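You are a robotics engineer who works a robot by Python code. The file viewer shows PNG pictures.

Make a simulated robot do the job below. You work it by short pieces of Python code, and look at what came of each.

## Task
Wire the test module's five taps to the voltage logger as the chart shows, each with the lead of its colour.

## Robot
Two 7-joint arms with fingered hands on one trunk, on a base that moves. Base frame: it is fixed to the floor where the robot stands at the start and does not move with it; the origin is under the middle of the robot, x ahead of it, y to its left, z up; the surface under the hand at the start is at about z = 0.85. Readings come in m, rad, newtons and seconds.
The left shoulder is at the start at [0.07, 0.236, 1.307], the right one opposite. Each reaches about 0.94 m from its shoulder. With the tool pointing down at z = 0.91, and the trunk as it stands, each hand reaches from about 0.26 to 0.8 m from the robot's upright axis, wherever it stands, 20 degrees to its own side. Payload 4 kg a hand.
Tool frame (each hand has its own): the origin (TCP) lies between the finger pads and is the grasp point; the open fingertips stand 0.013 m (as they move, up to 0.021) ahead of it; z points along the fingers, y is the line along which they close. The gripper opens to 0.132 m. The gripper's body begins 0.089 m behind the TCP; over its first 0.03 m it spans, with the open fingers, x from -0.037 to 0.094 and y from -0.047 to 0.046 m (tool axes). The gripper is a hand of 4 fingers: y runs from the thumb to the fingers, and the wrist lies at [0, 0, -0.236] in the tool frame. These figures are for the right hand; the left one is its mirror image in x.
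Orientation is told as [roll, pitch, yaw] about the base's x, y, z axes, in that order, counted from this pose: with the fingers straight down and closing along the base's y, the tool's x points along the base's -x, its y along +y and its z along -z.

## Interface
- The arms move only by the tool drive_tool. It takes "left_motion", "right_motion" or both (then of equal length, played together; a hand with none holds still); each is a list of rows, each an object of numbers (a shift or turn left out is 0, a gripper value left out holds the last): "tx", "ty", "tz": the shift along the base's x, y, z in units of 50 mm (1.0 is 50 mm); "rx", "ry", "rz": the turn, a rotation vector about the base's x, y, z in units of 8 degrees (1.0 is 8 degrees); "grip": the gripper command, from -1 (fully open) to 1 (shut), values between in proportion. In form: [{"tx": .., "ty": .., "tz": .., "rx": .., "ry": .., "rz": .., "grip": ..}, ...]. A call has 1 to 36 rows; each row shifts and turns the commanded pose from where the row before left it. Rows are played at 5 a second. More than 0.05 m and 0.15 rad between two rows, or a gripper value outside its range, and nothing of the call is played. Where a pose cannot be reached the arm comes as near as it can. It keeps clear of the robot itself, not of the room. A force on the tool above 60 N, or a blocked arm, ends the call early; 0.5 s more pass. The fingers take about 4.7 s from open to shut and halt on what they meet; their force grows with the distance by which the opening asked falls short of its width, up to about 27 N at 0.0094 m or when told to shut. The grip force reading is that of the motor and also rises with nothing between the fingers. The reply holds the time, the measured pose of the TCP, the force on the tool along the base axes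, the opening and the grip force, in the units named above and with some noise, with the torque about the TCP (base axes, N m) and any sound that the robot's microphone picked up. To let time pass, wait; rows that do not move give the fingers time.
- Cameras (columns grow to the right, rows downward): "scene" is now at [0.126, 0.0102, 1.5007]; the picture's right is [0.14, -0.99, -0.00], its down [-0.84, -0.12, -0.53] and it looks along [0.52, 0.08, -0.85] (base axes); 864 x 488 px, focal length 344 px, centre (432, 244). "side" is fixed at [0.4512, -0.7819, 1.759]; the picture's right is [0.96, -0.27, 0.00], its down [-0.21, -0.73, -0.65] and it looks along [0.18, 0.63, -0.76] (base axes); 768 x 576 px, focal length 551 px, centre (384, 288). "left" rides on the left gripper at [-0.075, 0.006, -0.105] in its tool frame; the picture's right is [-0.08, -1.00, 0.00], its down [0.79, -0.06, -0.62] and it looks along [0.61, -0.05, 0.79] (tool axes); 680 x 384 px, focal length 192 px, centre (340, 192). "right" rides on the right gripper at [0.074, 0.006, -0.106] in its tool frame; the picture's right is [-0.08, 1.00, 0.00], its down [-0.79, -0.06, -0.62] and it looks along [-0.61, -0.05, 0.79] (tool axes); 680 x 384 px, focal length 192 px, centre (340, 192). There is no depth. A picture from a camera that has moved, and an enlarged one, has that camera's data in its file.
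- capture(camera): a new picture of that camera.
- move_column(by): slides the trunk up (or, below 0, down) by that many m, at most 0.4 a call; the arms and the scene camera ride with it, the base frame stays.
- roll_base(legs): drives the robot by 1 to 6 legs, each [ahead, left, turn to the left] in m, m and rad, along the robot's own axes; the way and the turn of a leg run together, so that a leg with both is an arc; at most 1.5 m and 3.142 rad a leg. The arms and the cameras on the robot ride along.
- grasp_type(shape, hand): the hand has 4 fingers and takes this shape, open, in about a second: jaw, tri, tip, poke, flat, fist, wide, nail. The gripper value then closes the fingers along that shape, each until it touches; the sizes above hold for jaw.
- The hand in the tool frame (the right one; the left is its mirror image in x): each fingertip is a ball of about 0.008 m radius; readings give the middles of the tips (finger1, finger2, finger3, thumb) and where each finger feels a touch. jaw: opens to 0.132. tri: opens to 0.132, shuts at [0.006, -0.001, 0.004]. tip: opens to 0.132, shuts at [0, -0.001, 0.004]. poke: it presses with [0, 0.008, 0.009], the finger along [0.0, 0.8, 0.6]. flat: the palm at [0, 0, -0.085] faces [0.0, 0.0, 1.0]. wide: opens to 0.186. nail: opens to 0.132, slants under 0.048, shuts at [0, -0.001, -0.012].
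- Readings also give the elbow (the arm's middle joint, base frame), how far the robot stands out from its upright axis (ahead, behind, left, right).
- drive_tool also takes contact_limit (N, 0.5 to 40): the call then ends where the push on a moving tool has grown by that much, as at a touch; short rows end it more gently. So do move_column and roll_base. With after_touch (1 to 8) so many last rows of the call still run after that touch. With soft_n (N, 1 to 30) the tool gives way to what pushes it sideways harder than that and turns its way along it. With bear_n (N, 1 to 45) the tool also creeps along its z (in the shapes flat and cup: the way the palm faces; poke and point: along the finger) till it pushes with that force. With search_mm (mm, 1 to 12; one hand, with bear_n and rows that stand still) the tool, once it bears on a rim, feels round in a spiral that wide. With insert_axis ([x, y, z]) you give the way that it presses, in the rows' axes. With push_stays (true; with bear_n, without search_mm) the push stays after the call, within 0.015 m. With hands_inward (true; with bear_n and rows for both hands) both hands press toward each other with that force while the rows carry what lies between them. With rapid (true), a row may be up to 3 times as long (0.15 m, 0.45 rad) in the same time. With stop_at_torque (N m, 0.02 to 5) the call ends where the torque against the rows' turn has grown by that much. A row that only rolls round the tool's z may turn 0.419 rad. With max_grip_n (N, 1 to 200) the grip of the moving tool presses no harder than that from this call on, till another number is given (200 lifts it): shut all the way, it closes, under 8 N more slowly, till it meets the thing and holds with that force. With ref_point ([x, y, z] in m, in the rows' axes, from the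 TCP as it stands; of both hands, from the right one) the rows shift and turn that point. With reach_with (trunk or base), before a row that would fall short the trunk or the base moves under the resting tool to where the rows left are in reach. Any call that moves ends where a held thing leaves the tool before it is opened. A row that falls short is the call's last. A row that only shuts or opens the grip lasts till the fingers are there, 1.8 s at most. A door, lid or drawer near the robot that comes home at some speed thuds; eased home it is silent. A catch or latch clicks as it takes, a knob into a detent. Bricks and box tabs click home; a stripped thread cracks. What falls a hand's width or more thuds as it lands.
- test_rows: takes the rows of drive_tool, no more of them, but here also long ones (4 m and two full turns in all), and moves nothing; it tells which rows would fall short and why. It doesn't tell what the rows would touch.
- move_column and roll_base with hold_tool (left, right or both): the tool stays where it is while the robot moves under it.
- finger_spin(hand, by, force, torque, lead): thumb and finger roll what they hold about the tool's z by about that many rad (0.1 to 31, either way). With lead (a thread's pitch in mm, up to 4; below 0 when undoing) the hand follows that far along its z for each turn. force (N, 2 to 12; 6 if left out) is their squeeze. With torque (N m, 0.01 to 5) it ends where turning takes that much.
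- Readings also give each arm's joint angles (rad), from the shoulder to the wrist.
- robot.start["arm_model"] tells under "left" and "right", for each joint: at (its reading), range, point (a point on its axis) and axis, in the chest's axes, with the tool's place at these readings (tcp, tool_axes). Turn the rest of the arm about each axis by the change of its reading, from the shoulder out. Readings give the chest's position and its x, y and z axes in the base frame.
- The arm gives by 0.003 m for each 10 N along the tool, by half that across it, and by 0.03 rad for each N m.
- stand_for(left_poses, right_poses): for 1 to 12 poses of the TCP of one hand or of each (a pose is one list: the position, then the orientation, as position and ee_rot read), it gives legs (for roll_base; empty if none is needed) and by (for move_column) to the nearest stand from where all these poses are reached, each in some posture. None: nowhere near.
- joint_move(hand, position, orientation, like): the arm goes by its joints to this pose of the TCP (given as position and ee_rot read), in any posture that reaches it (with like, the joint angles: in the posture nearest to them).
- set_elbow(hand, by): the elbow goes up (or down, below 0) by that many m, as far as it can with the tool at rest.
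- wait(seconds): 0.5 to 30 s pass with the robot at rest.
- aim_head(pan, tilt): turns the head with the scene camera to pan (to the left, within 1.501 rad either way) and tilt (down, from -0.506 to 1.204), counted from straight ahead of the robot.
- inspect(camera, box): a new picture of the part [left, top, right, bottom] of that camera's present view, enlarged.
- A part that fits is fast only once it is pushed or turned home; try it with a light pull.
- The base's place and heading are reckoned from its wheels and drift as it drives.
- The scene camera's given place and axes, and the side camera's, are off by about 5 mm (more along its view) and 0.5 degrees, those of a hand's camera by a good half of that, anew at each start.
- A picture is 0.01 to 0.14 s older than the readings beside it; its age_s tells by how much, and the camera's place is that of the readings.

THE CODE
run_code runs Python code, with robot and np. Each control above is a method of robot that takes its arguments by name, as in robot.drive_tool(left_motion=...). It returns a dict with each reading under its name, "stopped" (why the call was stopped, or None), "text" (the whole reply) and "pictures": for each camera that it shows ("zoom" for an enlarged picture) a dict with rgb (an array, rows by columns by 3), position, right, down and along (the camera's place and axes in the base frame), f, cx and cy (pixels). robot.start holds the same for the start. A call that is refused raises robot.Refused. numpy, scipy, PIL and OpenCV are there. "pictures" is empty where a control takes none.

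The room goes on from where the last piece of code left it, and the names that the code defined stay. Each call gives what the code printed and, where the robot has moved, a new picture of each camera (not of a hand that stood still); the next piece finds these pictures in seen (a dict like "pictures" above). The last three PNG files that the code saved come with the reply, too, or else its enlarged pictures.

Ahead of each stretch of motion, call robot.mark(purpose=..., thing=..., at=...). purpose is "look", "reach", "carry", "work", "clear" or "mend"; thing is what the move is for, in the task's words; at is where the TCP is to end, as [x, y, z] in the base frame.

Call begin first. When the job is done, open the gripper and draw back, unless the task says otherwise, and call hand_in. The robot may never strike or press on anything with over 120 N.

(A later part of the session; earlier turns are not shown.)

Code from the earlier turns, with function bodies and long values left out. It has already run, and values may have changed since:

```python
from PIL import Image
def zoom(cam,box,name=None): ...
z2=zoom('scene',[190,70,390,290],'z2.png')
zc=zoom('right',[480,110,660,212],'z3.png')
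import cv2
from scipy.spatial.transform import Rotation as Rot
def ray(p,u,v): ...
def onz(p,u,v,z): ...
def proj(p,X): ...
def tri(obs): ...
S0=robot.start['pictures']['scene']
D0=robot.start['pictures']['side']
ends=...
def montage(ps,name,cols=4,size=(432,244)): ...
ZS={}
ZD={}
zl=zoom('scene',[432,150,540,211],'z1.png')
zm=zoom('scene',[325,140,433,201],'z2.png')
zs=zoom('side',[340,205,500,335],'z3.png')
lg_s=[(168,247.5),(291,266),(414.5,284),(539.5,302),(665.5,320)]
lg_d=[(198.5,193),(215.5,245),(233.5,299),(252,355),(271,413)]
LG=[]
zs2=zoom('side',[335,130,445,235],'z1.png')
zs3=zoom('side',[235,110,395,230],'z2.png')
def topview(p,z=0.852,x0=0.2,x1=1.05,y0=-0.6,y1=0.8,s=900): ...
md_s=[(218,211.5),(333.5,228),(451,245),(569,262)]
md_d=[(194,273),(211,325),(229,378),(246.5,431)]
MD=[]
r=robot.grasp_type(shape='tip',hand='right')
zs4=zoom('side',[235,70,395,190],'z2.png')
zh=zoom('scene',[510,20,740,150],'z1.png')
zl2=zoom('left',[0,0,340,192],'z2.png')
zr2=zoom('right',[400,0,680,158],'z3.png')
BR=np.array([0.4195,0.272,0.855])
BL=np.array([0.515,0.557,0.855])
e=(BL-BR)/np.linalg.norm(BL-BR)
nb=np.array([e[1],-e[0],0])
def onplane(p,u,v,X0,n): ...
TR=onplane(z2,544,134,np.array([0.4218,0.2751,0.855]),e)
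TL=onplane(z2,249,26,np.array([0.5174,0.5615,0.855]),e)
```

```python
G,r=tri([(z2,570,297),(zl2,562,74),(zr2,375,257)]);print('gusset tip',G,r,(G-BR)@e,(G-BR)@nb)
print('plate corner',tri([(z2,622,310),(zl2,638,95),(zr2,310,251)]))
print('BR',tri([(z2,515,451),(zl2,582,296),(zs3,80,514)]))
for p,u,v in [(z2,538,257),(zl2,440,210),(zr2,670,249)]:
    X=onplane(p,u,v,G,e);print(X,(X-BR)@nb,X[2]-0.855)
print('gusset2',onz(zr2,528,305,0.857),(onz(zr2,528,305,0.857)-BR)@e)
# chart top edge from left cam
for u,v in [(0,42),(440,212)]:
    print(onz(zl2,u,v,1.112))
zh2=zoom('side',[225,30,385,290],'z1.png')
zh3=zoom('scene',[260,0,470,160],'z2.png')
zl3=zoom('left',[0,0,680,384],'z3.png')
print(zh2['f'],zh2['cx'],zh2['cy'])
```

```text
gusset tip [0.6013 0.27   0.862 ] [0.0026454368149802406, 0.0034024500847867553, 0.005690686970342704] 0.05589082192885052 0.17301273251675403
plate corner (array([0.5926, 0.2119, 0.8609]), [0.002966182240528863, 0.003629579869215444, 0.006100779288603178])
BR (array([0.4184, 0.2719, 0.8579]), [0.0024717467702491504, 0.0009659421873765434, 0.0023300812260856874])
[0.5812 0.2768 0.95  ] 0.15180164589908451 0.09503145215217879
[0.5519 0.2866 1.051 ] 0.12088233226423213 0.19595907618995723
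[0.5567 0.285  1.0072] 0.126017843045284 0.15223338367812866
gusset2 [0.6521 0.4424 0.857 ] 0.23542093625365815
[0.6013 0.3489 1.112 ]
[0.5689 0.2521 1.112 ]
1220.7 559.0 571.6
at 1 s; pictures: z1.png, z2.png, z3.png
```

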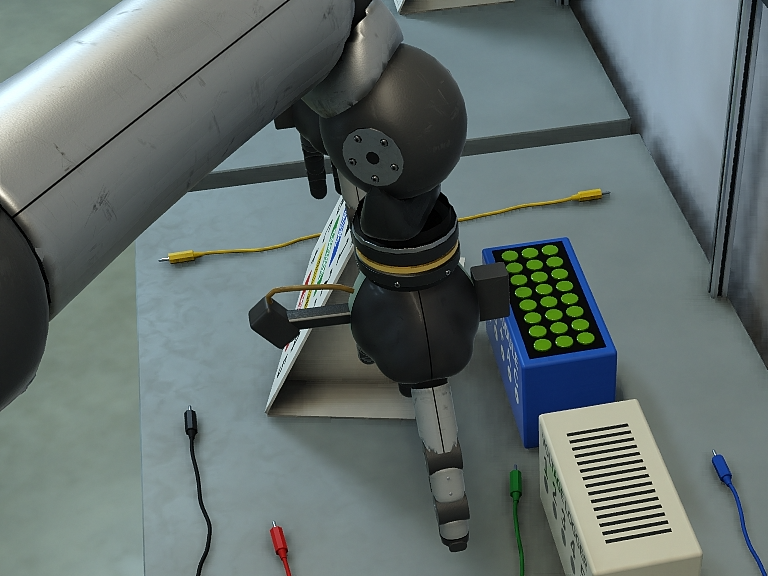

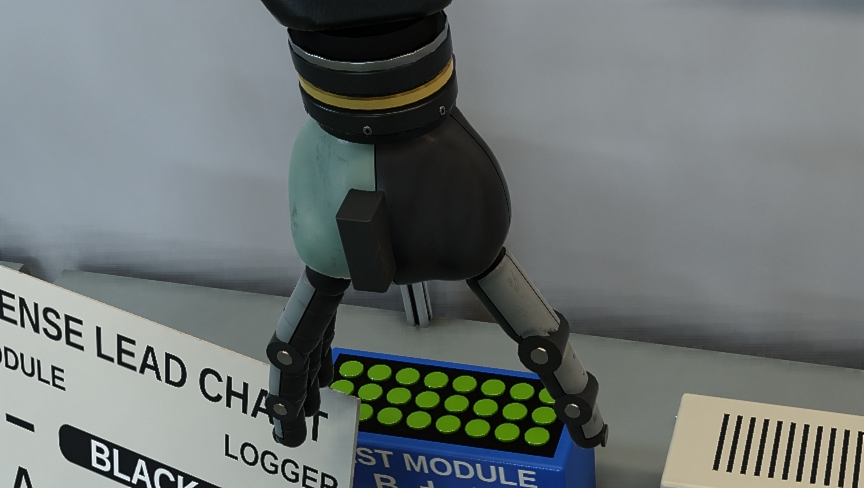

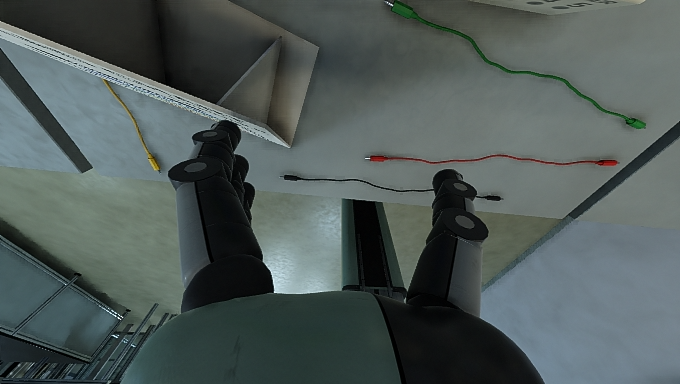

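```python
RB=np.diag([-1.,1,-1])
def Rx(a): return Rot.from_euler('x',a,degrees=True).as_matrix()
def Ry(a): return Rot.from_euler('y',a,degrees=True).as_matrix()
def Rz(a): return Rot.from_euler('z',a,degrees=True).as_matrix()
def Rhand(yaw,tilt,roll=0,flip=0): return Rz(yaw)@Rx(roll)@Ry(-tilt)@Rz(flip)@RB
def R_from_ee(v): return Rot.from_euler('xyz',v).as_matrix()@RB
def ee_from_R(R): return Rot.from_matrix(R@RB).as_euler('xyz')
PSI=-2.1
AX=Rz(PSI)[:,0];LAT=Rz(PSI)[:,1];UP=np.array([0,0,1.])
SOCK={}
for i,k in enumerate('12345'): SOCK[k]=np.array([0.669,-0.032,0.901])+LAT*0.036*(2-i)
for i,k in enumerate('-B+AC'): SOCK[k]=np.array([0.6792,0.247,0.901])+LAT*0.036*(2-i)
ZT=0.851
def sd_box(P,c,R,h):
    q=np.abs((P-c)@R)-h
    return np.linalg.norm(np.maximum(q,0),axis=1)+np.minimum(q.max(1),0)
ub=nb*0.5+UP*0.866; nbd=np.cross(e,ub)
CB=np.array([0.420,0.274,0.853])
def sd_gusset(P,off):
    d=P-CB;a=d@nb;h=d[:,2];w=np.abs(d@e-off)-0.003
    n2=np.array([0.2,0.06]);n2/=np.linalg.norm(n2)
    s=np.maximum((a-0.177)*n2[0]+h*n2[1],-(a*0.866-h*0.5)); s=np.maximum(s,h-0.205)
    return np.where((s>0)&(w>0),np.hypot(s,w),np.maximum(s,w))
def env(P):
    return {'table':P[:,2]-ZT,
     'logger':sd_box(P,np.array([*(SOCK['3']+AX*0.05)[:2],0.909]),Rz(PSI),np.array([0.05,0.105,0.058])),
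     'module':sd_box(P,np.array([*(SOCK['+']+AX*0.05)[:2],0.910]),Rz(PSI),np.array([0.05,0.105,0.060])),
     'board':sd_box(P,CB+e*0.15+ub*0.15,np.stack([e,ub,nbd],1),np.array([0.151,0.151,0.005])),
     'gusset':np.minimum(sd_gusset(P,0.058),sd_gusset(P,0.24)),
     'wall':0.955-(P@AX)}
def seg(a,b,r0,r1=None,n=6):
    r1=r0 if r1 is None else r1
    return [(*(np.array(a)*(1-t)+np.array(b)*t),r0*(1-t)+r1*t) for t in np.linspace(0,1,n)]
def hand_parts(hand,w=0.014):
    y=w/2+0.008
    d={'finger':seg([0,y,0.004],[0,y+0.012,-0.035],0.008,0.011)+seg([0,y+0.012,-0.035],[0,0.033,-0.085],0.011),
       'thumb':seg([0,-y,0.004],[0,-y-0.012,-0.035],0.008,0.011)+seg([0,-y-0.012,-0.035],[0,-0.033,-0.085],0.011),
       'spare':seg([0.0224,0.101,-0.01],[0.024,0.035,-0.085],0.009,0.013,10)+seg([-0.0224,0.101,-0.01],[-0.024,0.035,-0.085],0.009,0.013,10),
       'body':[(sx*0.017,sy*0.026,z,0.022) for sx in(-1,1) for sy in (-1,0,1) for z in (-0.105,-0.135)],
       'cam':[(0.080,0.006,-0.111,0.021)]+seg([0.04,0,-0.115],[0.07,0.005,-0.113],0.009,n=4),
       'box':seg([-0.047,0,-0.11],[-0.047,0,-0.145],0.016,n=3),
       'wrist':seg([0,0,-0.155],[0,0,-0.2],0.033,n=3)+[(0,0,-0.236,0.042)]}
    out={}
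    for k,v in d.items():
        v=np.array(v,float)
        if hand=='left': v[:,0]*=-1
        out[k]=v
    return out
def clear(hand,p,R,w=0.014,skip=(),extra=None,n=3):
    res=[]
    parts={k:(v[:,:3]@R.T+p,v[:,3]) for k,v in hand_parts(hand,w).items()}
    if extra: parts.update(extra)
    for k,(P,rad) in parts.items():
        if k in skip: continue
        for o,dist in env(P).items(): res.append((round(float((dist-rad).min())*1000,1),k,o))
    return sorted(res)[:n]
def ins_pose(s,R,back,g=0.020):
    return SOCK[s]-AX*(g+back)-R[:,2]*0.004
for hand in('left','right'):
  for s in '-B+AC12':
    best=[]
    for th in range(0,50,5):
        for ro in range(0,80,5):
            R=Rhand(PSI,th,ro)
            c=min(clear(hand,ins_pose(s,R,0),R,skip=('finger','thumb'))[0],clear(hand,ins_pose(s,R,0.02),R,skip=('finger','thumb'))[0])
            best.append((c,th,ro))
    best.sort(reverse=True);print(hand,s,best[:4])
```

```text
left - [((7.4, 'cam', 'module'), 15, 45), ((6.1, 'box', 'gusset'), 15, 40), ((2.4, 'spare', 'module'), 0, 0), ((1.6, 'cam', 'module'), 20, 50)]
left B [((8.5, 'spare', 'module'), 20, 45), ((7.2, 'spare', 'module'), 15, 45), ((3.8, 'spare', 'gusset'), 25, 45), ((3.4, 'spare', 'module'), 20, 40)]
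left + [((21.7, 'body', 'table'), 40, 75), ((19.7, 'body', 'table'), 45, 75), ((19.5, 'cam', 'module'), 40, 70), ((17.9, 'spare', 'gusset'), 45, 70)]
left A [((25.9, 'spare', 'module'), 45, 65), ((25.0, 'cam', 'logger'), 45, 70), ((24.9, 'spare', 'module'), 45, 60), ((22.8, 'spare', 'module'), 45, 55)]
left C [((24.5, 'cam', 'logger'), 45, 60), ((23.8, 'cam', 'logger'), 45, 70), ((23.8, 'cam', 'logger'), 45, 65), ((22.8, 'spare', 'module'), 45, 55)]
left 1 [((25.6, 'spare', 'logger'), 45, 55), ((24.5, 'cam', 'logger'), 45, 60), ((23.7, 'cam', 'logger'), 45, 70), ((23.7, 'cam', 'logger'), 45, 65)]
left 2 [((25.5, 'spare', 'logger'), 45, 55), ((24.5, 'cam', 'logger'), 45, 60), ((23.7, 'cam', 'logger'), 45, 70), ((23.7, 'cam', 'logger'), 45, 65)]
right - [((1.8, 'cam', 'gusset'), 20, 50), ((1.3, 'cam', 'gusset'), 15, 45), ((0.2, 'body', 'module'), 10, 45), ((-1.1, 'box', 'module'), 20, 55)]
right B [((12.6, 'spare', 'gusset'), 30, 75), ((9.9, 'spare', 'gusset'), 30, 70), ((9.6, 'box', 'module'), 25, 75), ((9.6, 'box', 'module'), 25, 70)]
right + [((22.3, 'spare', 'gusset'), 40, 70), ((21.7, 'spare', 'module'), 35, 65), ((21.7, 'body', 'table'), 40, 75), ((21.0, 'spare', 'module'), 35, 70)]
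right A [((25.9, 'spare', 'module'), 45, 65), ((25.8, 'body', 'table'), 45, 70), ((24.9, 'spare', 'module'), 45, 60), ((23.9, 'spare', 'module'), 40, 65)]
right C [((25.9, 'spare', 'module'), 45, 65), ((25.8, 'body', 'table'), 45, 70), ((24.9, 'spare', 'module'), 45, 60), ((23.9, 'spare', 'module'), 40, 65)]
right 1 [((28.2, 'spare', 'logger'), 45, 65), ((27.4, 'spare', 'logger'), 45, 60), ((26.2, 'spare', 'logger'), 40, 65), ((25.8, 'spare', 'logger'), 40, 70)]
right 2 [((28.2, 'spare', 'logger'), 45, 65), ((27.4, 'spare', 'logger'), 45, 60), ((26.2, 'spare', 'logger'), 40, 65), ((25.8, 'spare', 'logger'), 40, 70)]
at 1 s; pictures: none, as the robot has not moved
```

```python
pR=np.array([0.5301,-0.1816,1.1886]);pL=np.array([0.5331,0.1728,1.1357])
def tl(X,p): return RB.T@(X-p)
Y=np.array([0,1.,0]);Xv=np.array([1.,0,0])
print('box near face')
for uv in [(541,413),(608,406),(608,495),(545,506)]: print(tl(onplane(zs4,*uv,pR+[0,-0.01,0],Y),pR))
print('cam near face')
for uv in [(42,520),(80,487),(155,530),(115,565),(128,510),(262,495),(265,508)]: print(tl(onplane(zs4,*uv,pR+[0,-0.009,0],Y),pR))
print('body outline')
for uv in [(258,470),(275,530),(545,470),(535,550),(200,150),(515,90),(268,300),(497,290)]: print(tl(onplane(zs4,*uv,pR,Y),pR))
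print('left box face from scene')
for uv in [(336,220),(372,222),(386,291),(351,290)]: print(tl(onplane(zh3,*uv,pL+[-0.055,0,0],Xv),pL))
print('left thumb joints')
for uv in [(488,265),(540,355),(572,411),(586,435)]: print(tl(onplane(zh3,*uv,pL+[-0.009 if uv[1] in(355,411) else 0,0,0],Xv),pL))
print('right spare joints')
for uv in [(440,222),(281,332),(184,391),(124,417)]: print(tl(onplane(zh,*uv,pR+[-0.032 if uv[1] in(332,391) else -0.023,0,0],Xv),pR))
print('cam from scene')
for uv in [(572,300),(700,270),(705,210),(615,205)]: print(tl(onplane(zh,*uv,pR+[-0.085,0,0],Xv),pR))
```

```text
box near face
[-0.0396 -0.01   -0.1372]
[-0.0584 -0.01   -0.1358]
[-0.0574 -0.01   -0.1059]
[-0.0391 -0.01   -0.1059]
cam near face
[ 0.0966 -0.009  -0.1293]
[ 0.0851 -0.009  -0.1377]
[ 0.0682 -0.009  -0.1199]
[ 0.0805 -0.009  -0.1106]
[ 0.0741 -0.009  -0.1278]
[ 0.0383 -0.009  -0.1253]
[ 0.0381 -0.009  -0.1208]
body outline
[ 0.0377  0.     -0.1269]
[ 0.0357  0.     -0.106 ]
[-0.0418  0.     -0.1105]
[-0.0374  0.     -0.083 ]
[ 0.0393  0.     -0.223 ]
[-0.0399  0.     -0.2266]
[ 0.0283 -0.     -0.1786]
[-0.0317  0.     -0.1708]
left box face from scene
[ 0.055   0.0008 -0.1375]
[ 0.055  -0.0131 -0.1379]
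[ 0.055  -0.0125 -0.1093]
[ 0.055   0.002  -0.1084]
left thumb joints
[ 0.     -0.0386 -0.0869]
[ 0.009  -0.0605 -0.0496]
[ 0.009  -0.0738 -0.0188]
[-0.     -0.0783  0.0035]
right spare joints
[ 0.023   0.0295 -0.0871]
[ 0.032   0.0633 -0.0528]
[ 0.032   0.0855 -0.0279]
[ 0.023   0.0996 -0.0081]
cam from scene
[ 0.085   0.0152 -0.1061]
[ 0.085  -0.0092 -0.1169]
[ 0.085  -0.0011 -0.1318]
[ 0.085   0.0191 -0.1313]
at 1 s; pictures: none, as the robot has not moved
```

```python
def hand_parts(hand,w=0.014):
    y=w/2+0.008
    f=lambda s,b: seg([0,s*y,0.004],[0,s*(y+0.004),-0.02],0.008,0.0095,4)+seg([0,s*(y+0.004),-0.02],[0,s*(0.033+y/2),-0.042],0.0095,0.011,4)+seg([0,s*(0.033+y/2),-0.042],[0,s*b,-0.088],0.011)
    d={'finger':f(1,0.031),'thumb':f(-1,0.035),
       'spare':seg([0.0224,0.101,-0.01],[0.023,0.031,-0.088],0.0085,0.012,12)+seg([-0.0224,0.101,-0.01],[-0.023,0.031,-0.088],0.0085,0.012,12),
       'body':[(sx*0.016,sy*0.025,z,0.022) for sx in(-1,1) for sy in (-1,0,1) for z in (-0.105,-0.13)],
       'cam':[(0.083,0.006,-0.121,0.018)]+seg([0.04,0,-0.12],[0.07,0.005,-0.122],0.007,n=4),
       'box':seg([-0.048,-0.004,-0.113],[-0.048,-0.004,-0.133],0.012,n=3),
       'wrist':seg([0,0,-0.155],[0,0,-0.2],0.032,n=3)+[(0,0,-0.236,0.041)]}
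    out={}
    for k,v in d.items():
        v=np.array(v,float)
        if hand=='left': v[:,0]*=-1
        out[k]=v
    return out
import functools
hand_parts=functools.lru_cache(None)(hand_parts)
for hand in('left','right'):
  for s in '-B':
    print(hand,s);print('    ',' '.join('%10d'%ro for ro in range(30,95,5)))
    for th in range(12,36,2):
        row=[]
        for ro in range(30,95,5):
            R=Rhand(PSI,th,ro)
            c=min(clear(hand,ins_pose(s,R,0,0.018),R)[0],clear(hand,ins_pose(s,R,0.018,0.018),R)[0])
            row.append('%4.0f %s/%s'%(c[0],c[1][:3],c[2][:1]))
        print('%4d'%th,' '.join(row))
```

```text
left -
             30         35         40         45         50         55         60         65         70         75         80         85         90
  12   -9 wri/b    4 spa/m    3 bod/m    3 bod/m    3 bod/m   -2 cam/m  -12 cam/m  -23 cam/m  -34 cam/m  -45 cam/m  -55 cam/m  -55 cam/m  -55 cam/m
  14  -15 wri/b    2 wri/b    6 spa/m    7 bod/m    7 bod/m   -1 cam/m  -11 cam/m  -22 cam/m  -33 cam/m  -45 cam/m  -50 cam/m  -50 cam/m  -50 cam/m
  16  -20 wri/b   -2 wri/b    7 spa/m    9 spa/m   10 cam/m   -0 cam/m  -10 cam/m  -21 cam/m  -32 cam/m  -44 cam/m  -45 cam/m  -45 cam/m  -45 cam/m
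  18  -23 wri/b   -5 wri/b    7 bod/g    8 bod/g   10 bod/g    1 cam/m  -10 cam/m  -20 cam/m  -32 cam/m  -40 cam/m  -40 cam/m  -40 cam/m  -40 cam/m
  20  -25 wri/b   -7 wri/b    3 bod/g    4 bod/g    6 bod/g    2 cam/m   -9 cam/m  -20 cam/m  -32 cam/m  -35 cam/m  -35 cam/m  -35 cam/m  -35 cam/m
  22  -26 wri/b   -8 wri/b   -1 bod/g    0 bod/g    2 bod/g    2 cam/m   -8 cam/m  -19 cam/m  -30 cam/m  -30 cam/m  -30 cam/m  -30 cam/m  -30 cam/m
  24  -26 wri/b   -9 wri/b   -5 bod/g   -4 bod/g   -1 bod/g    1 spa/g   -8 cam/m  -19 cam/m  -25 cam/m  -25 cam/m  -25 cam/m  -25 cam/m  -25 cam/m
  26  -29 wri/b  -11 wri/b   -8 bod/g   -8 bod/g   -5 bod/g   -2 spa/g   -7 cam/m  -19 cam/m  -20 cam/m  -20 cam/m  -20 cam/m  -20 cam/m  -20 cam/m
  28  -29 wri/b  -15 bod/g  -12 bod/g  -11 bod/g   -8 bod/g   -5 spa/g   -7 cam/m  -15 cam/m  -15 cam/m  -15 cam/m  -15 cam/m  -15 cam/m  -15 cam/m
  30  -29 wri/b  -19 bod/g  -16 bod/g  -15 bod/g  -12 bod/g   -8 spa/g   -8 spa/g   -9 cam/m   -9 cam/m   -9 cam/m   -9 cam/m   -9 cam/m   -9 cam/m
  32  -32 wri/b  -20 bod/g  -20 bod/g  -19 bod/g  -15 bod/g  -11 spa/g  -11 spa/g   -8 spa/g   -8 spa/g   -6 spa/g   -4 spa/g   -4 cam/m   -4 cam/m
  34  -35 wri/b  -23 wri/b  -20 bod/g  -22 bod/g  -17 bod/g  -11 bod/g  -14 spa/g  -10 spa/g  -10 spa/g   -9 spa/g   -7 spa/g   -6 spa/g   -5 thu/g
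left B
             30         35         40         45         50         55         60         65         70         75         80         85         90
  12   -8 spa/m   -3 spa/m    2 spa/m    3 bod/m    3 bod/m   -2 cam/m  -12 cam/m  -23 cam/m  -30 cam/m  -26 cam/m  -23 cam/m  -20 cam/m  -20 cam/m
  14   -7 spa/m   -3 spa/m    2 spa/m    7 bod/m    7 bod/m   -1 cam/m  -11 cam/m  -22 cam/m  -28 cam/m  -24 cam/m  -21 cam/m  -19 cam/m  -18 cam/m
  16   -6 spa/m   -3 spa/m    2 spa/m    8 spa/m   10 cam/m   -0 cam/m  -10 cam/m  -21 cam/m  -27 cam/m  -22 cam/m  -19 cam/m  -17 cam/m  -16 cam/m
  18   -5 spa/m   -2 spa/m    3 spa/m    8 spa/m   10 fin/m    1 cam/m  -10 cam/m  -20 cam/m  -25 cam/m  -21 cam/m  -18 cam/m  -16 cam/m  -14 cam/m
  20   -4 spa/m   -2 spa/m    4 spa/m    9 spa/m   10 fin/m    2 cam/m   -9 cam/m  -20 cam/m  -24 cam/m  -20 cam/m  -16 cam/m  -14 cam/m  -13 cam/m
  22   -3 spa/m   -1 spa/m    4 spa/m    9 spa/m   10 fin/m    2 cam/m   -8 cam/m  -19 cam/m  -23 cam/m  -19 cam/m  -15 cam/m  -13 cam/m  -12 cam/m
  24   -2 spa/m   -1 spa/m    5 spa/m   10 spa/m   10 fin/m    3 cam/m   -8 cam/m  -19 cam/m  -22 cam/m  -18 cam/m  -14 cam/m  -12 cam/m  -11 cam/m
  26   -1 spa/m   -0 spa/m    5 spa/m    8 spa/g   10 spa/g    3 cam/m   -7 cam/m  -19 cam/m  -20 cam/m  -17 cam/m  -14 cam/m  -11 cam/m  -10 cam/m
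  28   -1 spa/g    1 spa/m    3 spa/g    5 spa/g    7 spa/g    4 cam/m   -7 cam/m  -15 cam/m  -15 cam/m  -14 cam/m  -12 cam/m  -10 cam/m   -9 cam/m
  30   -4 spa/g   -2 spa/g   -0 spa/g    2 spa/g    4 spa/g    6 cam/m   -4 cam/m   -9 cam/m   -9 cam/m   -9 cam/m   -8 cam/m   -6 cam/m   -6 cam/m
  32   -7 spa/g   -5 spa/g   -3 spa/g   -0 spa/g    2 spa/g    4 spa/g   -0 cam/m   -4 cam/m   -4 cam/m   -4 cam/m   -3 cam/m   -2 cam/m   -2 cam/m
  34  -10 spa/g   -7 spa/g   -6 spa/g   -3 spa/g   -1 spa/g    2 spa/g    4 spa/g    1 cam/m    1 cam/m    1 cam/m    2 cam/m    2 thu/t   -2 thu/t
right -
             30         35         40         45         50         55         60         65         70         75         80         85         90
  12   -9 wri/b   -0 cam/g    3 bod/m    3 bod/m   -4 box/m  -13 box/m  -17 box/m  -17 box/m  -17 box/m  -17 box/m  -17 box/m  -17 box/m  -17 box/m
  14  -15 wri/b   -1 cam/g    6 cam/g    5 box/m   -4 box/m  -12 box/m  -12 box/m  -12 box/m  -12 box/m  -12 box/m  -12 box/m  -12 box/m  -12 box/m
  16  -20 wri/b   -3 cam/g    4 cam/g    6 box/m   -2 box/m   -8 box/m   -8 box/m   -8 box/m   -8 box/m   -8 box/m   -8 box/m   -8 box/m   -8 box/m
  18  -23 wri/b   -5 wri/b    3 cam/g    7 box/m    0 box/m   -4 box/m   -4 box/m   -4 box/m   -4 box/m   -4 box/m   -4 box/m   -4 box/m   -4 box/m
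  20  -25 wri/b   -7 wri/b    1 cam/g    4 bod/g    4 box/m    1 box/m    1 box/m    1 box/m    1 box/m    1 box/m    1 box/m    1 box/m   -2 thu/t
  22  -26 wri/b   -8 wri/b   -1 bod/g    0 bod/g    2 bod/g    4 spa/g    5 spa/g    5 box/m    5 box/m    5 box/m    5 box/m    2 thu/t   -2 thu/t
  24  -26 wri/b   -9 wri/b   -5 bod/g   -4 bod/g   -1 bod/g    1 spa/g    2 spa/g    3 spa/g    4 spa/g    6 spa/g    6 spa/g    2 thu/t   -2 thu/t
  26  -29 wri/b  -11 wri/b   -8 bod/g   -8 bod/g   -5 bod/g   -2 spa/g   -2 spa/g    0 spa/g    1 spa/g    3 spa/g    4 spa/g    2 thu/t   -2 thu/t
  28  -29 wri/b  -15 bod/g  -12 bod/g  -11 bod/g   -8 bod/g   -5 spa/g   -5 spa/g   -3 spa/g   -2 spa/g   -0 spa/g    1 spa/g    2 thu/t   -2 thu/t
  30  -29 wri/b  -19 bod/g  -16 bod/g  -15 bod/g  -12 bod/g   -8 spa/g   -8 spa/g   -6 spa/g   -5 spa/g   -3 spa/g   -2 spa/g   -0 spa/g   -2 thu/t
  32  -32 wri/b  -20 bod/g  -20 bod/g  -19 bod/g  -15 bod/g  -11 spa/g  -11 spa/g   -8 spa/g   -8 spa/g   -6 spa/g   -4 spa/g   -3 spa/g   -3 thu/g
  34  -35 wri/b  -23 wri/b  -20 bod/g  -22 bod/g  -17 bod/g  -11 bod/g  -14 spa/g  -10 spa/g  -10 spa/g   -9 spa/g   -7 spa/g   -6 spa/g   -5 thu/g
right B
             30         35         40         45         50         55         60         65         70         75         80         85         90
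  12   -8 spa/m   -3 spa/m    2 spa/m    3 bod/m   -4 box/m  -13 box/m  -17 box/m  -17 box/m  -17 box/m  -17 box/m  -17 box/m  -17 box/m  -17 box/m
  14   -7 spa/m   -3 spa/m    2 spa/m    5 box/m   -4 box/m  -12 box/m  -12 box/m  -12 box/m  -12 box/m  -12 box/m  -12 box/m  -12 box/m  -12 box/m
  16   -6 spa/m   -3 spa/m    2 spa/m    6 box/m   -2 box/m   -8 box/m   -8 box/m   -8 box/m   -8 box/m   -8 box/m   -8 box/m   -8 box/m   -8 box/m
  18   -5 spa/m   -2 spa/m    3 spa/m    7 box/m    0 box/m   -4 box/m   -4 box/m   -4 box/m   -4 box/m   -4 box/m   -4 box/m   -4 box/m   -4 box/m
  20   -4 spa/m   -2 spa/m    4 spa/m    9 spa/m    4 box/m    1 box/m    1 box/m    1 box/m    1 box/m    1 box/m    1 box/m    1 box/m   -2 thu/t
  22   -3 spa/m   -1 spa/m    4 spa/m    9 spa/m    8 box/m    5 box/m    5 box/m    5 box/m    5 box/m    5 box/m    5 box/m    2 thu/t   -2 thu/t
  24   -2 spa/m   -1 spa/m    5 spa/m   10 spa/m   10 fin/m   10 box/m   10 box/m   10 box/m   10 box/m   10 box/m    6 thu/t    2 thu/t   -2 thu/t
  26   -1 spa/m   -0 spa/m    5 spa/m    8 spa/g   10 spa/g   10 fin/m   10 fin/m   10 fin/m   10 fin/m   10 fin/m    6 thu/t    2 thu/t   -2 thu/t
  28   -1 spa/g    1 spa/m    3 spa/g    5 spa/g    7 spa/g    9 spa/g   10 fin/m   10 fin/m   10 fin/m   10 fin/m    6 thu/t    2 thu/t   -2 thu/t
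  30   -4 spa/g   -2 spa/g   -0 spa/g    2 spa/g    4 spa/g    7 spa/g    9 spa/g   10 fin/m   10 fin/m   10 fin/m    6 thu/t    2 thu/t   -2 thu/t
  32   -7 spa/g   -5 spa/g   -3 spa/g   -0 spa/g    2 spa/g    4 spa/g    6 spa/g    9 spa/g   10 fin/m   10 fin/m    6 thu/t    2 thu/t   -2 thu/t
  34  -10 spa/g   -7 spa/g   -6 spa/g   -3 spa/g   -1 spa/g    2 spa/g    4 spa/g    7 spa/g   10 spa/g   10 thu/t    6 thu/t    2 thu/t   -2 thu/t
at 1 s; pictures: none, as the robot has not moved
```

```python
from scipy.optimize import least_squares
AM=robot.start['arm_model']
def fk(hand,q,chest=np.array([0.0055,-0.0005,1.3072]),CA=None):
    m=AM[hand];R=np.eye(3);t=np.zeros(3);pts=[]
    for i in range(7):
        p=np.array(m['point'][i]);pts.append(R@p+t)
        Ri=Rot.from_rotvec(np.array(m['axis'][i])*(q[i]-m['at'][i])).as_matrix()
        t=t+R@(p-Ri@p);R=R@Ri
    C=np.array(robot.start['chest axes']).T if CA is None else CA
    return chest+C@(R@np.array(m['tcp'])+t),C@R@np.array(m['tool_axes']).T,[chest+C@p for p in pts]
def ik(hand,p,R,q0,chest):
    rg=np.array(AM[hand]['range'])
    def f(q):
        P,RR,_=fk(hand,q,chest)
        return np.r_[(P-p)*10,Rot.from_matrix(RR@R.T).as_rotvec()*2,(q-q0)*0.01]
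    s=least_squares(f,np.clip(q0,rg[:,0]+.02,rg[:,1]-.02),bounds=(rg[:,0]+.01,rg[:,1]-.01))
    return s.x,np.linalg.norm(s.fun[:6])
q0=np.array(AM['right']['at'])
poses={'blackR':([0.316,-0.25,0.863],Rhand(-88,20)),'blackL':([0.338,0.28,0.863],Rhand(90,15)),'greenR':([0.525,-0.42,0.863],Rhand(-105,20)),'redL':([0.408,0.08,0.863],Rhand(95,20)),
'blueR':([0.846,-0.474,0.863],Rhand(-92,20)),'yelN':([0.352,0.588,0.863],Rhand(178,20))}
for s in '-B+AC15':
    R=Rhand(PSI,15 if s=='-' else 20,45);poses[s]=(ins_pose(s,R,0),R)
for ch in [(0,0,0),(0,0,-0.12),(0,0.15,0),(0.1,0.1,0),(0.18,0,0),(0.18,0,-0.08)]:
    print(ch)
    for k,(p,R) in poses.items():
        chest=np.array([0.0055,0,1.3072])+ch
        qq=q0.copy();qq[6]=np.clip(1.086-ee_from_R(R)[2],-2.9,2.9)
        q,err=ik('right',np.array(p),R,qq,chest)
        print('  %7s err %.3f'%(k,err),q.round(2),fk('right',q,chest)[2][3].round(2))
print(robot.stand_for(right_poses=[list(poses[k][0])+list(ee_from_R(poses[k][1])) for k in ['blackR','blackL','greenR','redL','-','5']])['text'])
print(robot.stand_for(right_poses=[list(poses[k][0])+list(ee_from_R(poses[k][1])) for k in ['blueR']])['text'])
```

```text
(0, 0, 0)
   blackR err 0.347 [ 1.45  0.75 -2.01  2.24 -1.46 -0.36  2.99] [ 0.34 -0.45  1.26]
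   blackL err 0.000 [ 1.33 -0.39 -1.81  1.3  -1.11 -0.21  0.08] [ 0.37 -0.07  1.23]
   greenR err 0.000 [ 1.75  0.63 -2.44  1.48 -1.14  0.05  2.65] [ 0.36 -0.42  1.34]
     redL err 0.000 [ 1.49  0.23 -1.97  1.81 -0.83 -0.13 -0.15] [ 0.41 -0.29  1.27]
    blueR err 0.946 [ 1.37  0.22 -2.56  0.22 -0.73  0.44  2.09] [ 0.4  -0.3   1.21]
     yelN err 2.279 [ 0.88 -0.39 -1.51  1.06 -0.7  -0.32 -1.98] [ 0.31 -0.07  1.11]
        - err 0.023 [ 1.3  -0.39 -1.98  0.49 -0.37  0.24  1.28] [ 0.37 -0.08  1.21]
        B err 0.000 [ 1.34 -0.2  -1.96  0.84 -0.33  0.    1.31] [ 0.39 -0.14  1.22]
        + err 0.000 [ 1.36 -0.08 -1.94  1.   -0.32 -0.04  1.29] [ 0.4  -0.18  1.22]
        A err 0.000 [ 1.37  0.03 -1.94  1.12 -0.31 -0.06  1.27] [ 0.41 -0.22  1.23]
        C err 0.000 [ 1.38  0.13 -1.93  1.22 -0.3  -0.08  1.24] [ 0.41 -0.25  1.23]
        1 err 0.000 [ 1.4   0.48 -1.94  1.47 -0.26 -0.03  1.12] [ 0.39 -0.37  1.24]
        5 err 0.000 [ 1.42  0.78 -1.98  1.55 -0.24  0.15  0.97] [ 0.33 -0.46  1.26]
(0, 0, -0.12)
   blackR err 0.471 [ 1.91  0.79 -2.05  2.43 -1.46  0.05  2.99] [ 0.32 -0.46  1.26]
   blackL err 0.000 [ 1.73 -0.39 -1.77  1.49 -1.07  0.08  0.35] [ 0.38 -0.07  1.23]
   greenR err 0.000 [ 2.01  0.7  -2.4   1.62 -1.34  0.15  2.63] [ 0.33 -0.44  1.29]
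     redL err 0.000 [ 1.72  0.27 -1.83  1.97 -0.96  0.03  0.04] [ 0.41 -0.3   1.23]
    blueR err 0.822 [ 1.56  0.22 -2.56  0.25 -0.93  0.5   1.96] [ 0.41 -0.29  1.16]
     yelN err 2.229 [ 1.26 -0.39 -1.59  1.17 -0.73 -0.02 -1.54] [ 0.36 -0.07  1.09]
        - err 0.000 [ 1.55 -0.27 -1.85  0.8  -0.52  0.17  1.39] [ 0.4  -0.11  1.17]
        B err 0.000 [ 1.57 -0.12 -1.86  1.07 -0.48 -0.02  1.44] [ 0.41 -0.16  1.18]
        + err 0.000 [ 1.58 -0.01 -1.85  1.2  -0.48 -0.05  1.43] [ 0.42 -0.2   1.18]
        A err 0.000 [ 1.58  0.1  -1.85  1.31 -0.48 -0.07  1.41] [ 0.42 -0.24  1.18]
        C err 0.000 [ 1.59  0.2  -1.85  1.41 -0.47 -0.07  1.39] [ 0.42 -0.27  1.19]
        1 err 0.000 [ 1.61  0.55 -1.87  1.64 -0.44 -0.01  1.27] [ 0.38 -0.39  1.19]
        5 err 0.000 [ 1.66  0.87 -1.94  1.72 -0.43  0.17  1.11] [ 0.32 -0.48  1.2 ]
(0, 0.15, 0)
   blackR err 0.000 [ 1.8   0.99 -2.51  2.28 -1.24 -0.49  2.79] [ 0.28 -0.37  1.33]
   blackL err 0.000 [ 1.49 -0.01 -1.96  1.85 -0.95 -0.25  0.22] [ 0.42 -0.05  1.27]
   greenR err 0.000 [ 1.76  0.79 -2.56  1.24 -1.03  0.12  2.31] [ 0.33 -0.32  1.33]
     redL err 0.000 [ 1.56  0.64 -2.08  2.03 -0.77 -0.11 -0.38] [ 0.36 -0.27  1.29]
    blueR err 1.219 [ 1.34  0.4  -2.56  0.19 -0.57  0.41  2.  ] [ 0.38 -0.21  1.21]
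     yelN err 1.329 [ 1.08 -0.39 -1.57  1.04 -1.01 -0.15 -1.76] [0.34 0.08 1.16]
        - err 0.000 [ 1.37  0.13 -1.88  1.13 -0.37  0.08  1.19] [ 0.41 -0.1   1.23]
        B err 0.000 [ 1.39  0.24 -1.93  1.3  -0.29 -0.06  1.2 ] [ 0.41 -0.14  1.23]
        + err 0.000 [ 1.39  0.33 -1.93  1.36 -0.28 -0.05  1.17] [ 0.4  -0.17  1.24]
        A err 0.000 [ 1.39  0.42 -1.94  1.42 -0.27 -0.03  1.14] [ 0.39 -0.2   1.24]
        C err 0.000 [ 1.4   0.5  -1.94  1.46 -0.26  0.    1.1 ] [ 0.38 -0.23  1.24]
        1 err 0.000 [ 1.42  0.78 -1.98  1.53 -0.25  0.17  0.97] [ 0.33 -0.31  1.26]
        5 err 0.000 [ 1.44  0.98 -2.01  1.42 -0.27  0.44  0.82] [ 0.28 -0.36  1.27]
(0.1, 0.1, 0)
   blackR err 0.192 [ 1.42  1.11 -2.2   2.5  -1.46 -0.68  2.99] [ 0.34 -0.44  1.26]
   blackL err 0.000 [ 1.45 -0.26 -1.96  1.89 -1.03 -0.36  0.5 ] [ 0.5  -0.02  1.25]
   greenR err 0.000 [ 1.89  1.01 -2.55  1.73 -1.12 -0.15  2.51] [ 0.37 -0.42  1.34]
     redL err 0.000 [ 1.48  0.51 -2.07  2.24 -0.8  -0.37 -0.13] [ 0.48 -0.28  1.26]
    blueR err 0.515 [ 1.37  0.36 -2.56  0.23 -0.83  0.5   1.93] [ 0.49 -0.24  1.22]
     yelN err 1.557 [ 0.84 -0.39 -1.5   1.17 -0.95 -0.38 -1.82] [0.4  0.03 1.1 ]
        - err 0.000 [ 1.38  0.12 -1.93  1.44 -0.34 -0.21  1.32] [ 0.51 -0.15  1.23]
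        B err 0.000 [ 1.4   0.21 -1.98  1.58 -0.27 -0.35  1.32] [ 0.51 -0.18  1.24]
        + err 0.000 [ 1.4   0.31 -1.99  1.66 -0.25 -0.34  1.27] [ 0.5  -0.21  1.24]
        A err 0.000 [ 1.4   0.41 -1.99  1.72 -0.23 -0.33  1.23] [ 0.49 -0.25  1.24]
        C err 0.000 [ 1.4   0.5  -2.    1.78 -0.22 -0.3   1.18] [ 0.48 -0.28  1.24]
        1 err 0.000 [ 1.44  0.85 -2.06  1.89 -0.18 -0.12  1.  ] [ 0.42 -0.38  1.26]
        5 err 0.000 [ 1.52  1.14 -2.17  1.84 -0.18  0.17  0.83] [ 0.34 -0.44  1.28]
(0.18, 0, 0)
   blackR err 0.769 [ 0.93  1.04 -1.85  2.5  -1.46 -0.76  2.99] [ 0.41 -0.52  1.18]
   blackL err 0.155 [ 0.81 -0.39 -1.63  1.59 -1.46 -0.79  0.25] [ 0.47 -0.07  1.09]
   greenR err 0.000 [ 1.84  0.97 -2.5   2.11 -1.23 -0.3   2.92] [ 0.46 -0.51  1.34]
     redL err 0.000 [ 1.4   0.1  -2.01  2.22 -0.93 -0.54  0.27] [ 0.59 -0.24  1.23]
    blueR err 0.000 [ 1.54  0.34 -2.56  0.64 -1.03  0.42  2.1 ] [ 0.58 -0.33  1.27]
     yelN err 2.157 [ 0.37 -0.39 -1.43  1.25 -0.58 -0.74 -2.35] [ 0.37 -0.07  1.02]
        - err 0.000 [ 1.37 -0.14 -1.96  1.41 -0.37 -0.38  1.49] [ 0.58 -0.16  1.23]
        B err 0.000 [ 1.4  -0.07 -2.02  1.56 -0.31 -0.53  1.52] [ 0.59 -0.18  1.24]
        + err 0.000 [ 1.4   0.04 -2.02  1.66 -0.29 -0.55  1.47] [ 0.59 -0.22  1.24]
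        A err 0.000 [ 1.4   0.14 -2.03  1.76 -0.26 -0.57  1.41] [ 0.59 -0.26  1.24]
        C err 0.000 [ 1.4   0.25 -2.04  1.84 -0.23 -0.57  1.35] [ 0.59 -0.29  1.23]
        1 err 0.000 [ 1.38  0.66 -2.07  2.06 -0.14 -0.47  1.09] [ 0.53 -0.43  1.24]
        5 err 0.000 [ 1.46  1.07 -2.19  2.14 -0.1  -0.19  0.86] [ 0.44 -0.53  1.27]
(0.18, 0, -0.08)
   blackR err 1.155 [ 1.46  0.95 -2.01  2.5  -1.46 -0.1   2.99] [ 0.47 -0.5   1.19]
   blackL err 0.315 [ 1.09 -0.39 -1.58  1.79 -1.46 -0.54  0.48] [ 0.52 -0.07  1.08]
   greenR err 0.000 [ 2.05  1.06 -2.43  2.25 -1.43 -0.17  2.94] [ 0.43 -0.53  1.29]
     redL err 0.000 [ 1.61  0.07 -1.88  2.36 -1.01 -0.37  0.51] [ 0.6  -0.23  1.23]
    blueR err 0.000 [ 1.74  0.4  -2.56  0.83 -1.12  0.41  2.09] [ 0.58 -0.35  1.26]
     yelN err 2.217 [ 0.69 -0.39 -1.5   1.34 -0.76 -0.48 -1.85] [ 0.45 -0.07  0.99]
        - err 0.000 [ 1.52 -0.11 -1.86  1.53 -0.51 -0.37  1.63] [ 0.59 -0.17  1.2 ]
        B err 0.000 [ 1.55 -0.04 -1.91  1.68 -0.49 -0.52  1.67] [ 0.6  -0.19  1.21]
        + err 0.000 [ 1.55  0.06 -1.91  1.79 -0.48 -0.54  1.64] [ 0.6  -0.23  1.21]
        A err 0.000 [ 1.55  0.17 -1.91  1.88 -0.46 -0.55  1.6 ] [ 0.6  -0.26  1.21]
        C err 0.000 [ 1.54  0.28 -1.92  1.97 -0.44 -0.56  1.55] [ 0.59 -0.3   1.21]
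        1 err 0.000 [ 1.55  0.71 -1.98  2.2  -0.35 -0.47  1.3 ] [ 0.53 -0.44  1.21]
        5 err 0.000 [ 1.67  1.15 -2.15  2.28 -0.3  -0.18  1.03] [ 0.42 -0.54  1.23]
legs: [[0.075, 0.15, 0.0]]
by: 0.0
legs: [[0.3, 0.0, 0.0]]
by: 0.0
at 1 s; pictures: scene, side
```

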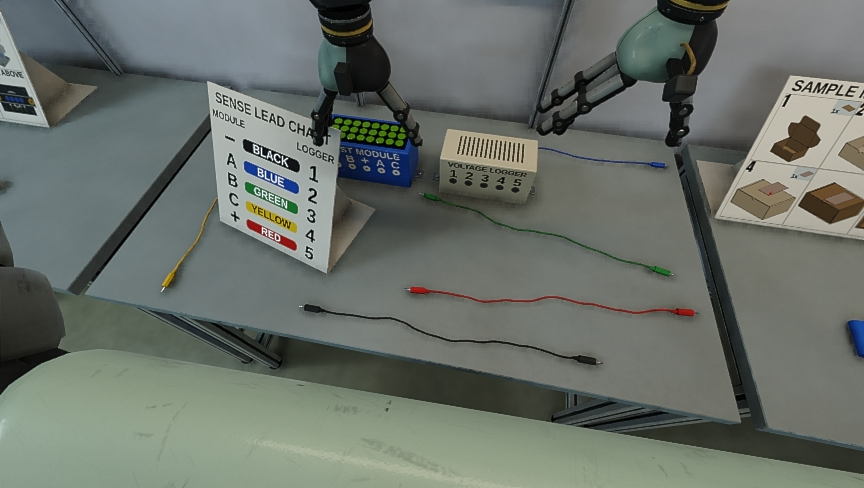

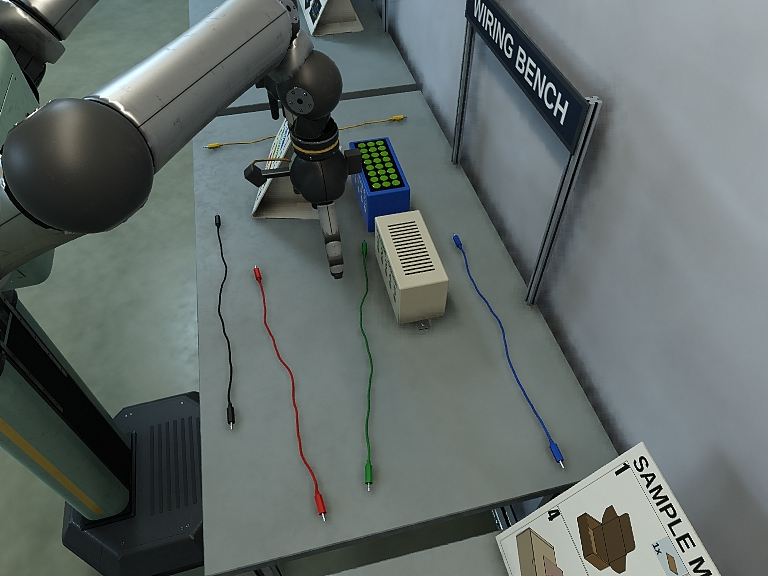

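```python
def cap(c): return robot.capture(camera=c)['pictures'][c]
S1=cap('scene');D1=cap('side');R1=cap('right')
def warp(p,P):
    d=P-p['position'];zz=d@p['along']
    u=p['cx']+p['f']*(d@p['right'])/zz-0.5;v=p['cy']+p['f']*(d@p['down'])/zz-0.5
    return cv2.remap(p['rgb'],u.astype(np.float32),v.astype(np.float32),cv2.INTER_LINEAR)
def hp(im):
    g=im.astype(np.float32).mean(2);g=cv2.GaussianBlur(g,(0,0),2)-cv2.GaussianBlur(g,(0,0),12);return (g-g.mean())/g.std()
ll,zz=np.meshgrid(np.arange(-0.20,-0.42,-0.002),np.arange(1.1,0.88,-0.002))
for xw in np.arange(0.96,1.2,0.01):
    P=AX*xw+ll[...,None]*LAT+zz[...,None]*UP
    a,b=hp(warp(R1,P)),hp(warp(D1,P));print(round(xw,2),round(float((a*b)[10:-10,10:-10].mean()),3),end=' | ')
print()
print('post',tri([(S0,532,127),(D0,531,303)]))
zw=zoom('side',[480,330,768,546],'z1.png');zu=zoom('side',[30,360,318,576],'z2.png');zv=zoom('scene',[120,280,760,488],'z3.png')
print(onz(D0,619,452,0.851),onz(D0,580,385,0.851),onz(S0,678,147,0.851),tri([(S0,790,76),(D0,642,443)]),tri([(S0,716,219),(D0,497,536)]))
print('base front',onz(D0,197,393,0.2),onz(D0,197,393,0.3))
```

```text
0.96 0.036 | 0.97 0.043 | 0.98 0.034 | 0.99 0.04 | 1.0 0.077 | 1.01 0.139 | 1.02 0.143 | 1.03 0.014 | 1.04 -0.029 | 1.05 -0.011 | 1.06 -0.02 | 1.07 -0.066 | 1.08 -0.111 | 1.09 -0.102 | 1.1 -0.084 | 1.11 -0.033 | 1.12 0.046 | 1.13 0.132 | 1.14 0.188 | 1.15 0.193 | 1.16 0.074 | 1.17 0.059 | 1.18 0.117 | 1.19 0.157 | 
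post (array([ 0.9534, -0.1564,  0.8512]), [0.00014110882592156972, 0.00014110882592146428])
[ 0.9536 -0.5017  0.851 ] [ 0.9547 -0.3639  0.851 ] [ 0.9274 -0.5463  0.851 ] (array([ 0.8414, -0.5808,  1.1122]), [0.0016376147519290016, 0.0016376147519288385]) (array([ 0.6906, -0.5746,  0.8542]), [0.003730881202736139, 0.0037308812027360147])
base front [0.1196 0.2451 0.2   ] [0.1409 0.1793 0.3   ]
at 1 s; pictures: z1.png, z2.png, z3.png
```

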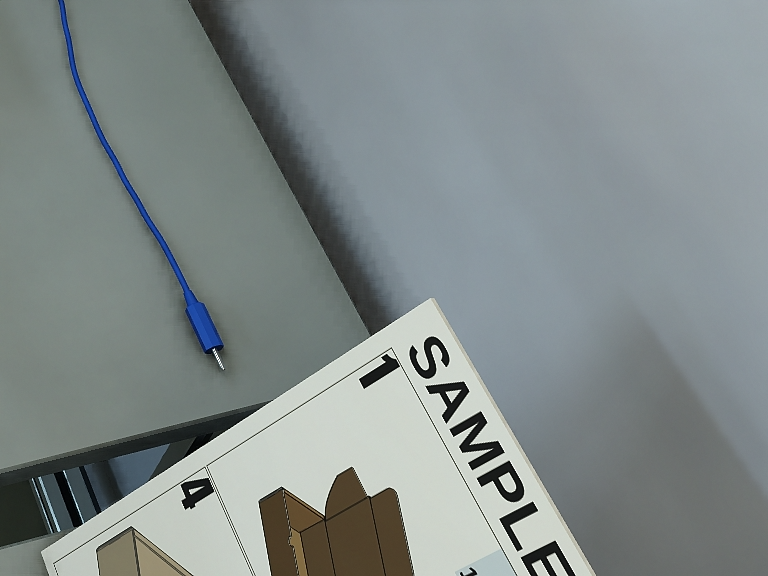

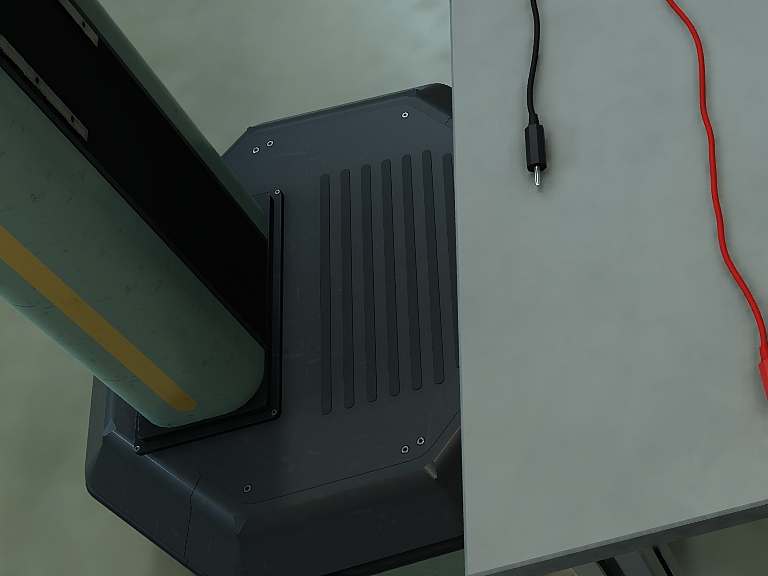

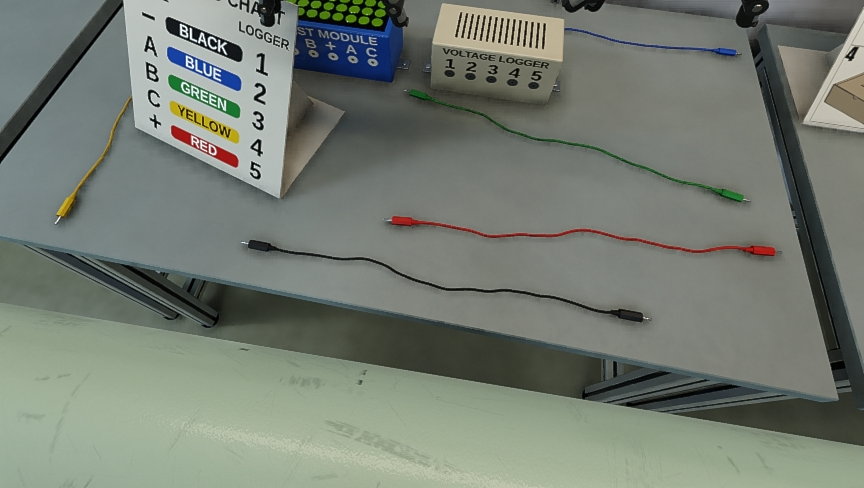

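```python
from scipy.spatial import ConvexHull
from scipy.ndimage import map_coordinates, gaussian_filter
def projN(p,X):
    d=np.atleast_2d(X)-p['position']; z=d@p['along']
    return np.stack([p['cx']+p['f']*(d@p['right'])/z,p['cy']+p['f']*(d@p['down'])/z],1)
PD,PL,PP=0.013,0.030,0.014
def plug_verts(c,R,D=None,L=None):
    D=D or PD;L=L or PL
    a=np.radians(22.5+45*np.arange(8));r=D/2/np.cos(np.pi/8)
    V=np.array([[s*L/2,r*np.cos(t),r*np.sin(t)] for s in(1,-1) for t in a]);return V@R.T+c
def sil_pts(p,c,R,D=None,L=None,n=10):
    V=plug_verts(c,R,D,L);U=projN(p,V);h=ConvexHull(U).vertices;out=[]
    tot=sum(np.linalg.norm(U[h[i]]-U[h[i-1]]) for i in range(len(h)))
    for i in range(len(h)):
        a,b=h[i-1],h[i];l=np.linalg.norm(U[b]-U[a]);m=int(l/tot*100)
        t=(U[b]-U[a])/l
        for s in (np.arange(m)+.5)/max(m,1): out.append((a,b,s,t[1],-t[0]))
    return out
def fit_plug(pics,pose,x0,rng=(25,12,6,4),prior=None,feat=None):
    x=np.array(x0,float)
    ims=[gaussian_filter(np.sqrt(p['rgb'].astype(float)) if feat is None else feat(p['rgb']),(1.2,1.2,0)) for p in pics]
    for rg in rng:
        obs=[]
        for p,im in zip(pics,ims):
            a=pose(x);sp=np.array(sil_pts(p,*a));U=projN(p,plug_verts(*a))
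            ia,ib=sp[:,0].astype(int),sp[:,1].astype(int);s=sp[:,2:3];N=sp[:,3:5];P=U[ia]*(1-s)+U[ib]*s
            ts=np.arange(-rg,rg+.1,.5);Q=P[:,None]+N[:,None]*ts[None,:,None]
            prof=np.stack([map_coordinates(im[...,k],[Q[...,1]-.5,Q[...,0]-.5],order=1,mode='nearest') for k in range(im.shape[2])],-1)
            g=np.linalg.norm(np.gradient(prof,axis=1),axis=2);j=g.argmax(1);ok=g.max(1)>0.25*np.median(g.max(1))
            obs.append((p,ia[ok],ib[ok],s[ok],N[ok],Q[np.arange(len(j)),j][ok]))
        def f(x):
            V=plug_verts(*pose(x));r=[]
            for p,ia,ib,s,N,E in obs:
                U=projN(p,V);r.append(((U[ia]*(1-s)+U[ib]*s-E)*N).sum(1))
            if prior: r.append(prior(x))
            return np.concatenate(r)
        so=least_squares(f,x,loss='cauchy',f_scale=1.5,x_scale='jac');x=so.x
    return x,float(np.median(np.abs(so.fun)))
def draw_plug(p,c,R,D=None,L=None,im=None):
    im=p['rgb'].copy() if im is None else im;U=projN(p,plug_verts(c,R,D,L))-.5
    ln=lambda a,b,col:cv2.line(im,tuple((a*16).astype(int).tolist()),tuple((b*16).astype(int).tolist()),col,1,cv2.LINE_AA,4)
    h=ConvexHull(U).vertices
    for i in range(len(h)): ln(U[h[i-1]],U[h[i]],(255,0,255))
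    A=projN(p,[c+R[:,0]*(PL/2+PP),c-R[:,0]*(PL/2+0.01)])-.5
    for a in A: ln(a-[6,0],a+[6,0],(0,255,255));ln(a-[0,6],a+[0,6],(0,255,255))
    return im
pk={'blackL':((141,104),(298,132)),'blackR':((306,141),(125,108)),'redL':((131,119),(289,130)),'redR':((304,131),(137,117)),'greenL':((151,100),(276,140)),'greenR':((302,146),(140,93)),'blueR':((292,131),(162,115)),'yelN':((173,194),(263,52))}
PLUG={};outs=[]
pose5=lambda x:(np.array([x[0],x[1],0.8575]),Rz(x[2]),x[3],x[4])
for k,(a,b) in pk.items():
    p=ZS[k];A=onz(p,a[0]*2,a[1]*2,0.8575);B=onz(p,b[0]*2,b[1]*2,0.8575);d=(A-B);c=B+d*25/54
    x,res=fit_plug([p],pose5,[c[0],c[1],np.degrees(np.arctan2(d[1],d[0])),PD,PL],rng=(8,5,3))
    x2,res2=fit_plug([ZD[k]],pose5,[*onz(D0,*ends[k][1],0.8575)[:2],*x[2:]],rng=(20,12,8,5,3))
    PLUG[k]=(x,x2);print(k,x,round(res,2),x2,round(res2,2),np.linalg.norm(d).round(4),((A-pose5(x)[0])@Rz(x[2])[:,0]).round(4))
    outs.append({'rgb':draw_plug(p,*pose5(x))})
montage(outs,'z1.png',3)
```

```text
blackL [ 0.341   0.2802 87.2863  0.012   0.0295] 0.1 [ 0.3362  0.2792 87.6741  0.0118  0.0299] 0.46 0.0544 0.0288
blackR [  0.3156  -0.247  -92.6048   0.0132   0.0288] 0.3 [  0.315   -0.2515 -92.2071   0.0113   0.03  ] 0.37 0.0535 0.0285
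redL [ 0.4084  0.0805 93.2599  0.0131  0.0288] 0.47 [ 0.4058  0.0846 93.6352  0.012   0.0187] 0.02 0.0538 0.0283
redR [  0.4365  -0.4452 -86.5991   0.013    0.0287] 0.51 [  0.4385  -0.4498 -86.4988   0.012    0.0269] 0.02 0.0529 0.0289
greenL [ 0.6546  0.0914 75.7361  0.0136  0.0291] 0.31 [ 0.6526  0.0906 76.3004  0.012   0.0322] 0.46 0.0545 0.0287
greenR [   0.5236   -0.4192 -104.2261    0.0138    0.0289] 0.44 [   0.5263   -0.4244 -103.7879    0.012     0.0296] 0.02 0.0535 0.029
blueR [  0.8414  -0.4737 -92.8766   0.0135   0.0288] 0.47 [  0.8472  -0.4742 -92.1678   0.0103   0.0269] 0.04 0.0533 0.0291
yelN [  0.3582   0.5939 178.9582   0.012    0.0296] 0.04 [  0.3509   0.5939 179.1565   0.0112   0.0296] 0.01 0.0548 0.0286
at 1 s; pictures: z1.png
```

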